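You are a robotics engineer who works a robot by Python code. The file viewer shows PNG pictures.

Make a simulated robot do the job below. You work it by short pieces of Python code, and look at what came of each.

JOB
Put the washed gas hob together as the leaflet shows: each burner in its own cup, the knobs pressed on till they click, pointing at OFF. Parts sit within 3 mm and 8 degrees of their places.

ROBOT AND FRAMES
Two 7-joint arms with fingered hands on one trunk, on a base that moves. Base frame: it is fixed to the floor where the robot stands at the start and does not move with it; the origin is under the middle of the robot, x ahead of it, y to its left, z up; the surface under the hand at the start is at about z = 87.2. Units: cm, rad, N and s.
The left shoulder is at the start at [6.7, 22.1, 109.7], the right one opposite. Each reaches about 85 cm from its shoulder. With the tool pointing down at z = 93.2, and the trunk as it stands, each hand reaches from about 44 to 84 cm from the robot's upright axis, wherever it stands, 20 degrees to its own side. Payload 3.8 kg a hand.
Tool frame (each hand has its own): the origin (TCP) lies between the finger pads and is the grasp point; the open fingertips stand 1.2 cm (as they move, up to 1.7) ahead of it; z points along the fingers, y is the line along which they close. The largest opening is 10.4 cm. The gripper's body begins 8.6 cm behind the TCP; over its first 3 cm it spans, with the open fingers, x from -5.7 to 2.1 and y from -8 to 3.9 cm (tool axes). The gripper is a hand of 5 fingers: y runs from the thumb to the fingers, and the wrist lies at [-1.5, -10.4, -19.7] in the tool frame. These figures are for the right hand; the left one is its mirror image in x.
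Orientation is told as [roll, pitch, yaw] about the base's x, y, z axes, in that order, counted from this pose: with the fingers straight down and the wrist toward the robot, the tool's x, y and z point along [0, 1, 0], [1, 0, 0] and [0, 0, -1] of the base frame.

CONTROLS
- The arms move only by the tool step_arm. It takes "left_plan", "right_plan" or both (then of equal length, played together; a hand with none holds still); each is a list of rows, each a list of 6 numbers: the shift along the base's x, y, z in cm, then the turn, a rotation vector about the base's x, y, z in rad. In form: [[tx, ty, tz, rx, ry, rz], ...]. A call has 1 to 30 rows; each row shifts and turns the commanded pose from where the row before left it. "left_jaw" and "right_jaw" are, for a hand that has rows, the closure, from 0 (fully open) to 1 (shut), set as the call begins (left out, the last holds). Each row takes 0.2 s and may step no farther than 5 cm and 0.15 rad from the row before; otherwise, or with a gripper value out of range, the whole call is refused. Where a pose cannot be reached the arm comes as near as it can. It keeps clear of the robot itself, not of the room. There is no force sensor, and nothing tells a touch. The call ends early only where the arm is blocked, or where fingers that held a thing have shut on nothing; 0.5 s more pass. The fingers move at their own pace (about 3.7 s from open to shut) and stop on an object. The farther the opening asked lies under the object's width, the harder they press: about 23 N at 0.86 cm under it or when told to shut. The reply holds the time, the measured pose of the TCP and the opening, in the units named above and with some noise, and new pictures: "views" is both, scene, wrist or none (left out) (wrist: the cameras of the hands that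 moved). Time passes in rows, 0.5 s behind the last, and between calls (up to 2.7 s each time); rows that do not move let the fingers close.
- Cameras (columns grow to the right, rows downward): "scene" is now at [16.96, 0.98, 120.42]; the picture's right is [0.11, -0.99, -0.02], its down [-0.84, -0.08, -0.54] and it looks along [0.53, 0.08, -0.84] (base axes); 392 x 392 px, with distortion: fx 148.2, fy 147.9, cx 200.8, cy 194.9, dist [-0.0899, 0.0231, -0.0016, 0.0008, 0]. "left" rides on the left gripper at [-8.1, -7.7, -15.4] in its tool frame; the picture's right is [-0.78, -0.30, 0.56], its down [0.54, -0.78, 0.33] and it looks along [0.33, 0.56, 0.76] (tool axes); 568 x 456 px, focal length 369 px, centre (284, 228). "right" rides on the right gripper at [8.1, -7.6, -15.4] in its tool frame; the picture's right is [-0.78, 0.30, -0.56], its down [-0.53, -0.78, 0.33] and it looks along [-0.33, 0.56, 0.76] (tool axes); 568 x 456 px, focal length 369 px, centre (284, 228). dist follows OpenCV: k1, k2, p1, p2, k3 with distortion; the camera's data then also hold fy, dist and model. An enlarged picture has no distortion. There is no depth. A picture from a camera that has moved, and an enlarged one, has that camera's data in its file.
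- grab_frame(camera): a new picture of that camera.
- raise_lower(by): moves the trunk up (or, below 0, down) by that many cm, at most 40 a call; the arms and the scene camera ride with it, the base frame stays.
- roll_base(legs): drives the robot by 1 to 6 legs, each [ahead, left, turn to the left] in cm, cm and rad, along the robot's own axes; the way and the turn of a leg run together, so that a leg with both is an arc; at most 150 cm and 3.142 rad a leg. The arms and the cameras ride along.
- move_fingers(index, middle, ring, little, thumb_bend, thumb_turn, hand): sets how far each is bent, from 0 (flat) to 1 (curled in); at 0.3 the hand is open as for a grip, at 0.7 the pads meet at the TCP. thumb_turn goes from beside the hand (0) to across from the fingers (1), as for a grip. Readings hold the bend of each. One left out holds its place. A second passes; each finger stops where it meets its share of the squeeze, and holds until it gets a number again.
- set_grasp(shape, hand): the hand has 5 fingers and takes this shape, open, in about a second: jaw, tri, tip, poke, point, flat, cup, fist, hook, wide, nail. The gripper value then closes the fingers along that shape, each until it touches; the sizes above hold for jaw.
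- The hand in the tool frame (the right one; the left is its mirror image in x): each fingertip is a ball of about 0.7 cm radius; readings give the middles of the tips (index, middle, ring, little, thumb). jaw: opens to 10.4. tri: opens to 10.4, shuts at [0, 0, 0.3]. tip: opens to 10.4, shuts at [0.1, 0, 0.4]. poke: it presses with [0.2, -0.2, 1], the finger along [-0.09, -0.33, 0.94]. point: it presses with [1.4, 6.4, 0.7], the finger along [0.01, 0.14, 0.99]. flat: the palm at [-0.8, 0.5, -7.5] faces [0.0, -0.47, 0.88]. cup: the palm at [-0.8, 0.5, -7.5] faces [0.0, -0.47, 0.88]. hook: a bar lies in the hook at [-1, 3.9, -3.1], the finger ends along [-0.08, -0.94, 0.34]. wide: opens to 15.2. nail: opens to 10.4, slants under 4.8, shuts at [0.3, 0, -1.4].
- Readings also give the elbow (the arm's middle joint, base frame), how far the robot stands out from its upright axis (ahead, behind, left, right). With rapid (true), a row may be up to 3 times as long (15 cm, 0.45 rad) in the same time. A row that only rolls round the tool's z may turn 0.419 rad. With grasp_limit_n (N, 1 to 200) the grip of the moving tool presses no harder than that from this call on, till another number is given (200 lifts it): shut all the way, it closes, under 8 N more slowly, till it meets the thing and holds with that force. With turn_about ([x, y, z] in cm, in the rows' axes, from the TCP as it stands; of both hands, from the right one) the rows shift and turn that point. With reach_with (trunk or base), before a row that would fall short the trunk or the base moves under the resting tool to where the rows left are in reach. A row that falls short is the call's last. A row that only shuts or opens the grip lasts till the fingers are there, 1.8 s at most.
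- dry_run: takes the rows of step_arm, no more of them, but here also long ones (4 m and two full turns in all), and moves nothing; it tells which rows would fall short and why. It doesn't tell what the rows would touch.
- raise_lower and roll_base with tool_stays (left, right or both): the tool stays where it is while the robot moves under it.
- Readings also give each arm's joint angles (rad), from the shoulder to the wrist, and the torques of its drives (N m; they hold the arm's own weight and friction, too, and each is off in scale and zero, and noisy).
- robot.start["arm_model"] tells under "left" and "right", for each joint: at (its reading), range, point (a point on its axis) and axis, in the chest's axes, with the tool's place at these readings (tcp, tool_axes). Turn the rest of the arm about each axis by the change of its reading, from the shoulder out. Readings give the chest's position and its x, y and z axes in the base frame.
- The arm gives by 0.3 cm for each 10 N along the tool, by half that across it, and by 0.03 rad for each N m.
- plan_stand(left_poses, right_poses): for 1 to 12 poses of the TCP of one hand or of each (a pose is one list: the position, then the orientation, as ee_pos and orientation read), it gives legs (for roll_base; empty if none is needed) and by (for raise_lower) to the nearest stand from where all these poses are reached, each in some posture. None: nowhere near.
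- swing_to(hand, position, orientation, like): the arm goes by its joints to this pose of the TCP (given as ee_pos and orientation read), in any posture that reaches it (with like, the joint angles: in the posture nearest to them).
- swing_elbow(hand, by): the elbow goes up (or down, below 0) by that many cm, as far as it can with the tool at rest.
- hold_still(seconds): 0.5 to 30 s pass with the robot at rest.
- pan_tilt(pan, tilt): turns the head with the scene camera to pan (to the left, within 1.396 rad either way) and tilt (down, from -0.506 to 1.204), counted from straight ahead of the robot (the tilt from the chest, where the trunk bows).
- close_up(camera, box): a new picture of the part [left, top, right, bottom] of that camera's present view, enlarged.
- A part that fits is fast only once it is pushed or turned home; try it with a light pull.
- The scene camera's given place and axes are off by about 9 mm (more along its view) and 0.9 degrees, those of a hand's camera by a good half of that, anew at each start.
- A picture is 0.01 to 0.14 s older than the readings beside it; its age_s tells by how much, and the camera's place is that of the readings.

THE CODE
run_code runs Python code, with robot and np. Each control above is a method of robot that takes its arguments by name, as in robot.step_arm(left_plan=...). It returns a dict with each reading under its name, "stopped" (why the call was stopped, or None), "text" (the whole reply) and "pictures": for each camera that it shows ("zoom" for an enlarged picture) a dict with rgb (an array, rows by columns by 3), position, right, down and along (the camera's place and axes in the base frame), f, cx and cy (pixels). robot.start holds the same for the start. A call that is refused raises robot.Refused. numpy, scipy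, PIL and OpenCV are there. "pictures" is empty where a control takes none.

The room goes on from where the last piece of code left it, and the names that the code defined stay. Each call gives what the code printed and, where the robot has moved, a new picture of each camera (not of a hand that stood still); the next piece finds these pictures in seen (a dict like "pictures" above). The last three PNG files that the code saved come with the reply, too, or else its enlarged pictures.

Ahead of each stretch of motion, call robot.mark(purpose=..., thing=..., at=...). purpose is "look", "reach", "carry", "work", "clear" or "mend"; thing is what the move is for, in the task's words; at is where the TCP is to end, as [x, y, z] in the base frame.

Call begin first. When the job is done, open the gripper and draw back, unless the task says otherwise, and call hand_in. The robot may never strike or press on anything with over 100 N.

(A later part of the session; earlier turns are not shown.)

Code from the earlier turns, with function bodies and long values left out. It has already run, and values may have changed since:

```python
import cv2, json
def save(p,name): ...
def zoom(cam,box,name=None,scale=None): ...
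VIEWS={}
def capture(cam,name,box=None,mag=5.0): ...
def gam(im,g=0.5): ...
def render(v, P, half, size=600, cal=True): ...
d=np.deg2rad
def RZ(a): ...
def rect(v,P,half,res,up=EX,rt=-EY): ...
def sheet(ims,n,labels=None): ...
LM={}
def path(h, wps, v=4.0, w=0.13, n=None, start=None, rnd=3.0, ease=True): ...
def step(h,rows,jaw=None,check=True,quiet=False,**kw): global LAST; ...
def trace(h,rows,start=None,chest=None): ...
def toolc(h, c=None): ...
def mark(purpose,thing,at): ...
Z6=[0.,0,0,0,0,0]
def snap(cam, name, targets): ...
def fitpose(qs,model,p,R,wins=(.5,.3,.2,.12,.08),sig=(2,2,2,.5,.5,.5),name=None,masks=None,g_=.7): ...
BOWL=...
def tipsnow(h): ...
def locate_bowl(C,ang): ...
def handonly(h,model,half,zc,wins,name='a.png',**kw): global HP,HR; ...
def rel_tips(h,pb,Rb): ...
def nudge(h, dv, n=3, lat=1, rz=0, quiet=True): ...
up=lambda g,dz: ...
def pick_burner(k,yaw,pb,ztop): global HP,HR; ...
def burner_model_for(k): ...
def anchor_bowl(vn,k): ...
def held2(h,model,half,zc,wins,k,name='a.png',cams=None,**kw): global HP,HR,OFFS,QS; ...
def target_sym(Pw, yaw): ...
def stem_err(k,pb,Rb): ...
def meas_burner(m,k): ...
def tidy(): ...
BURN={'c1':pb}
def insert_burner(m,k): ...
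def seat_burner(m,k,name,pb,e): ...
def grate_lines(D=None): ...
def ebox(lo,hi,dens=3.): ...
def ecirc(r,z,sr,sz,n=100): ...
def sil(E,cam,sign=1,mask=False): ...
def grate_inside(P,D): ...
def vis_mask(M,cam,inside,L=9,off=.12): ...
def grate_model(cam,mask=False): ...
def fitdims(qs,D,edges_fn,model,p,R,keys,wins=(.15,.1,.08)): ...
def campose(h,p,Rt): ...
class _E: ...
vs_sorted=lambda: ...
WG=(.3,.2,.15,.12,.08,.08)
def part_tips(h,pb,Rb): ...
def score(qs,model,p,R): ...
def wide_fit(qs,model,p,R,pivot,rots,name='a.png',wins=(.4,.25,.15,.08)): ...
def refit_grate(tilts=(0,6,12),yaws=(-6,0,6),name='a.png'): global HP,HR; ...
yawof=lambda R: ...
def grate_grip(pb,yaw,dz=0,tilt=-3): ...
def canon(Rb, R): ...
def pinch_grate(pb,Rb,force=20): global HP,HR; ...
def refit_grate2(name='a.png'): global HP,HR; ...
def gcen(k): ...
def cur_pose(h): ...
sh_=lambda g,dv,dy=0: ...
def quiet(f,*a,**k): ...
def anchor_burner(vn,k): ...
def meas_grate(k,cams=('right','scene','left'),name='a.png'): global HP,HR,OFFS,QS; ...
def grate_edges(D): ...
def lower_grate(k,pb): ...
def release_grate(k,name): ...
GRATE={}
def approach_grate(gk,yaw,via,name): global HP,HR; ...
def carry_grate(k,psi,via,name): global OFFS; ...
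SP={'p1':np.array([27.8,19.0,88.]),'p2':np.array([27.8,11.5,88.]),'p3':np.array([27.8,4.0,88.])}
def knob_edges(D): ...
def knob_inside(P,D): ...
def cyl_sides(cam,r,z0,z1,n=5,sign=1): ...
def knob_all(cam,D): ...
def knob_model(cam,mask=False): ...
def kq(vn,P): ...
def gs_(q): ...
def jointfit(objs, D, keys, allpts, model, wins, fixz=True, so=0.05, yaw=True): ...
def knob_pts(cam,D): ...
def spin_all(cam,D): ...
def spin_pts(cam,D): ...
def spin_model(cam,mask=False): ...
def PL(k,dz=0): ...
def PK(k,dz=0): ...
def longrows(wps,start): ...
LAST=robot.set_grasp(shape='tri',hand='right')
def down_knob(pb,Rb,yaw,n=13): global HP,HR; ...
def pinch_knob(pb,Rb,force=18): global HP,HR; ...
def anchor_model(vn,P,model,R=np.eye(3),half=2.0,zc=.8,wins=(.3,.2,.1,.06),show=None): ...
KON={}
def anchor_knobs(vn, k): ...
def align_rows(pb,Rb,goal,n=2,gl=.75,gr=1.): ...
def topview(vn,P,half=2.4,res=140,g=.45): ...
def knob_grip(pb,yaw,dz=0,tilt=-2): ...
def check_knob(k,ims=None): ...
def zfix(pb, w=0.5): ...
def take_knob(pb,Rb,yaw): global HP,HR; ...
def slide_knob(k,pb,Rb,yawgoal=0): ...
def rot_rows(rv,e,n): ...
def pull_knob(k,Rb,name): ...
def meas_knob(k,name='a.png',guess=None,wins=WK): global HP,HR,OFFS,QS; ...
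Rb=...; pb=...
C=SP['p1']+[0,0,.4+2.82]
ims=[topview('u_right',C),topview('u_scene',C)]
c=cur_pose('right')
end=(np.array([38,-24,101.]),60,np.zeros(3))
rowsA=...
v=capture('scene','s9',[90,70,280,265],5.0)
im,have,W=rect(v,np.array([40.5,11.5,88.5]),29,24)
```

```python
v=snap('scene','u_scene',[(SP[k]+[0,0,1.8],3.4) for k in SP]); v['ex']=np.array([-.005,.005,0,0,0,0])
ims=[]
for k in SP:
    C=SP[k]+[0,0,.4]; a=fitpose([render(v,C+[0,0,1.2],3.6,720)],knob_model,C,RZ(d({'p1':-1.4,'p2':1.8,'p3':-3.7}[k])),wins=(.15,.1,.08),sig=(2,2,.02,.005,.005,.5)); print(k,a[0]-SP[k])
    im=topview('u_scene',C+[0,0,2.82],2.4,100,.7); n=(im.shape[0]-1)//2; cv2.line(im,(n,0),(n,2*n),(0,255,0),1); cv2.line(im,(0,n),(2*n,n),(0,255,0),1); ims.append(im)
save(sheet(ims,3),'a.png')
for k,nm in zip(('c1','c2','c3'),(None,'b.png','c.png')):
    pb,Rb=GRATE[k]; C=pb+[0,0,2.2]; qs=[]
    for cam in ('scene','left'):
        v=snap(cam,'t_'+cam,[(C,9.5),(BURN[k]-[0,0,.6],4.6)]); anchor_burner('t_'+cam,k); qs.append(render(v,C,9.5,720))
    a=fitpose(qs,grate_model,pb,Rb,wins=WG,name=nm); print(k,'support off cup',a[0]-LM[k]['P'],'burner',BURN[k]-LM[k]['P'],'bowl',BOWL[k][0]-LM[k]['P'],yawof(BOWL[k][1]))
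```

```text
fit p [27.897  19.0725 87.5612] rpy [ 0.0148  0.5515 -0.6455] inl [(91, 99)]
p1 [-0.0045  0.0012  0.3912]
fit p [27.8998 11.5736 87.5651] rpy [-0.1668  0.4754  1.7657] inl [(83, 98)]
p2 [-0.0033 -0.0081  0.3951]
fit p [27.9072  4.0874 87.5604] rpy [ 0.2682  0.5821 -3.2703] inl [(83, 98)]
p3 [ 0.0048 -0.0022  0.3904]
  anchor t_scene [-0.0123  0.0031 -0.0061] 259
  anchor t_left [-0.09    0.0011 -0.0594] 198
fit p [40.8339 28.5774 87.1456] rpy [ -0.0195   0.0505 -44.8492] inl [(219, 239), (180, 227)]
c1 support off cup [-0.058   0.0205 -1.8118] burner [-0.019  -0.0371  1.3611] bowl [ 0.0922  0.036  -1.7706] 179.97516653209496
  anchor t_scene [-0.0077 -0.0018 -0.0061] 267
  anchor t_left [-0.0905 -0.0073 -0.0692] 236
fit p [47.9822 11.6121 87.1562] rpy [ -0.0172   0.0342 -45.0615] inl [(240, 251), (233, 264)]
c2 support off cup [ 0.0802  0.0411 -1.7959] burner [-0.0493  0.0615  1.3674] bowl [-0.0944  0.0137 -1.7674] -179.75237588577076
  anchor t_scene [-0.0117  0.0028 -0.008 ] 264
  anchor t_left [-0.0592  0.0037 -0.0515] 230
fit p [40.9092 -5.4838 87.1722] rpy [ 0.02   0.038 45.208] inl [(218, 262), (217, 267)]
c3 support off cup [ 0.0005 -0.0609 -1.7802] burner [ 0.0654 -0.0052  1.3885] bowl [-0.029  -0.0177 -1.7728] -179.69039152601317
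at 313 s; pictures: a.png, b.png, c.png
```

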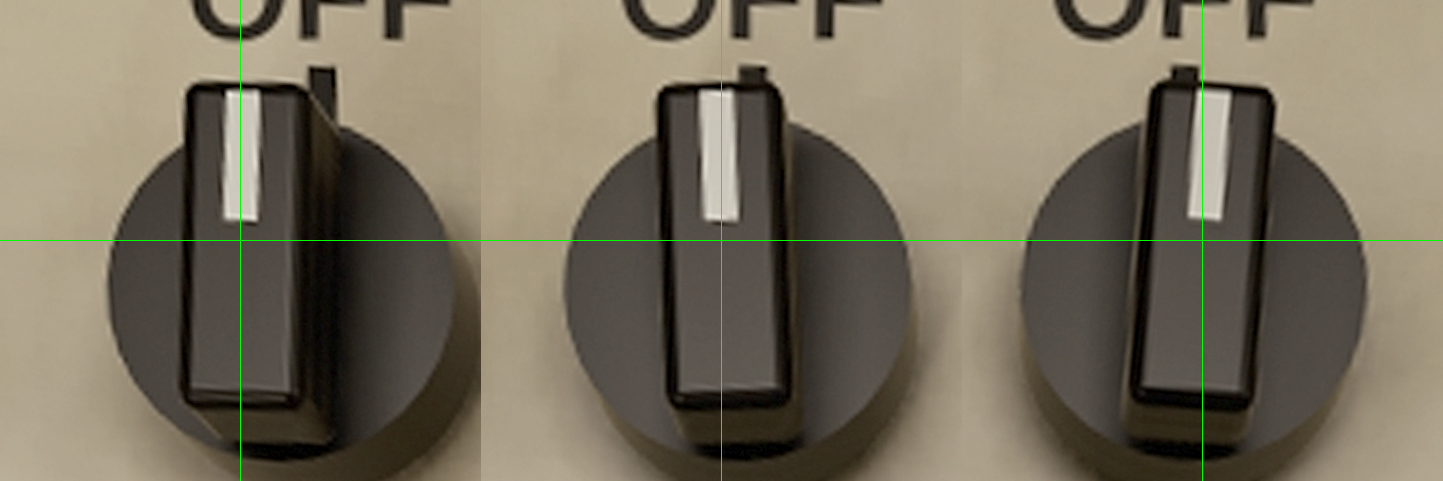

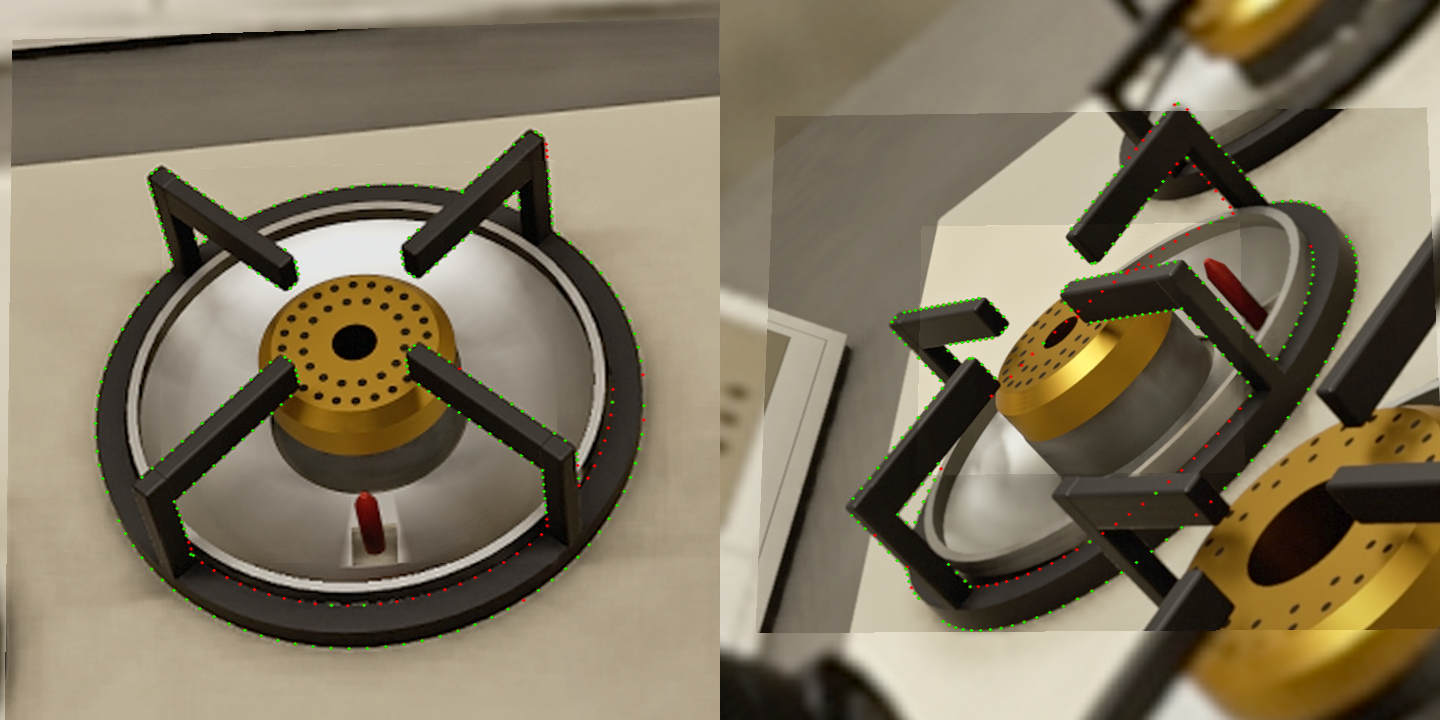

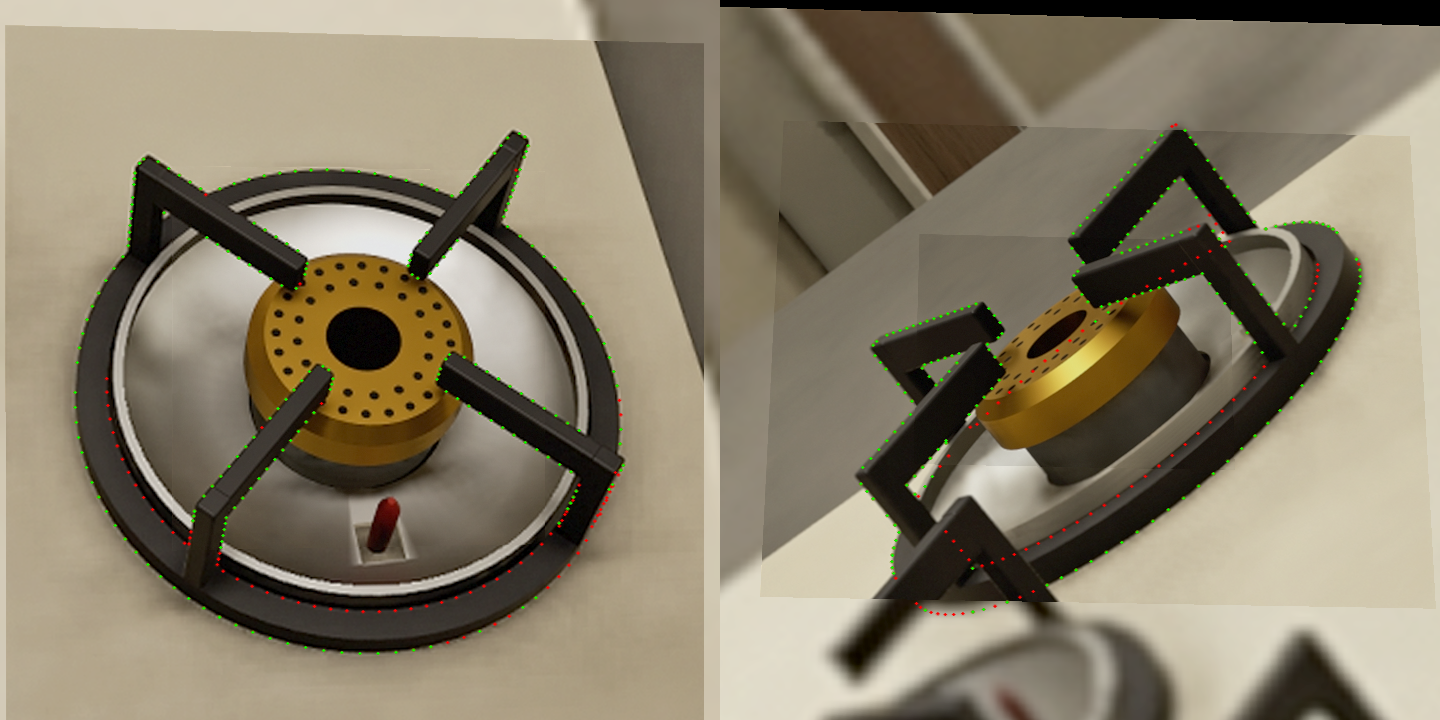

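Request:
hand_in()

```text
Handed in.
```

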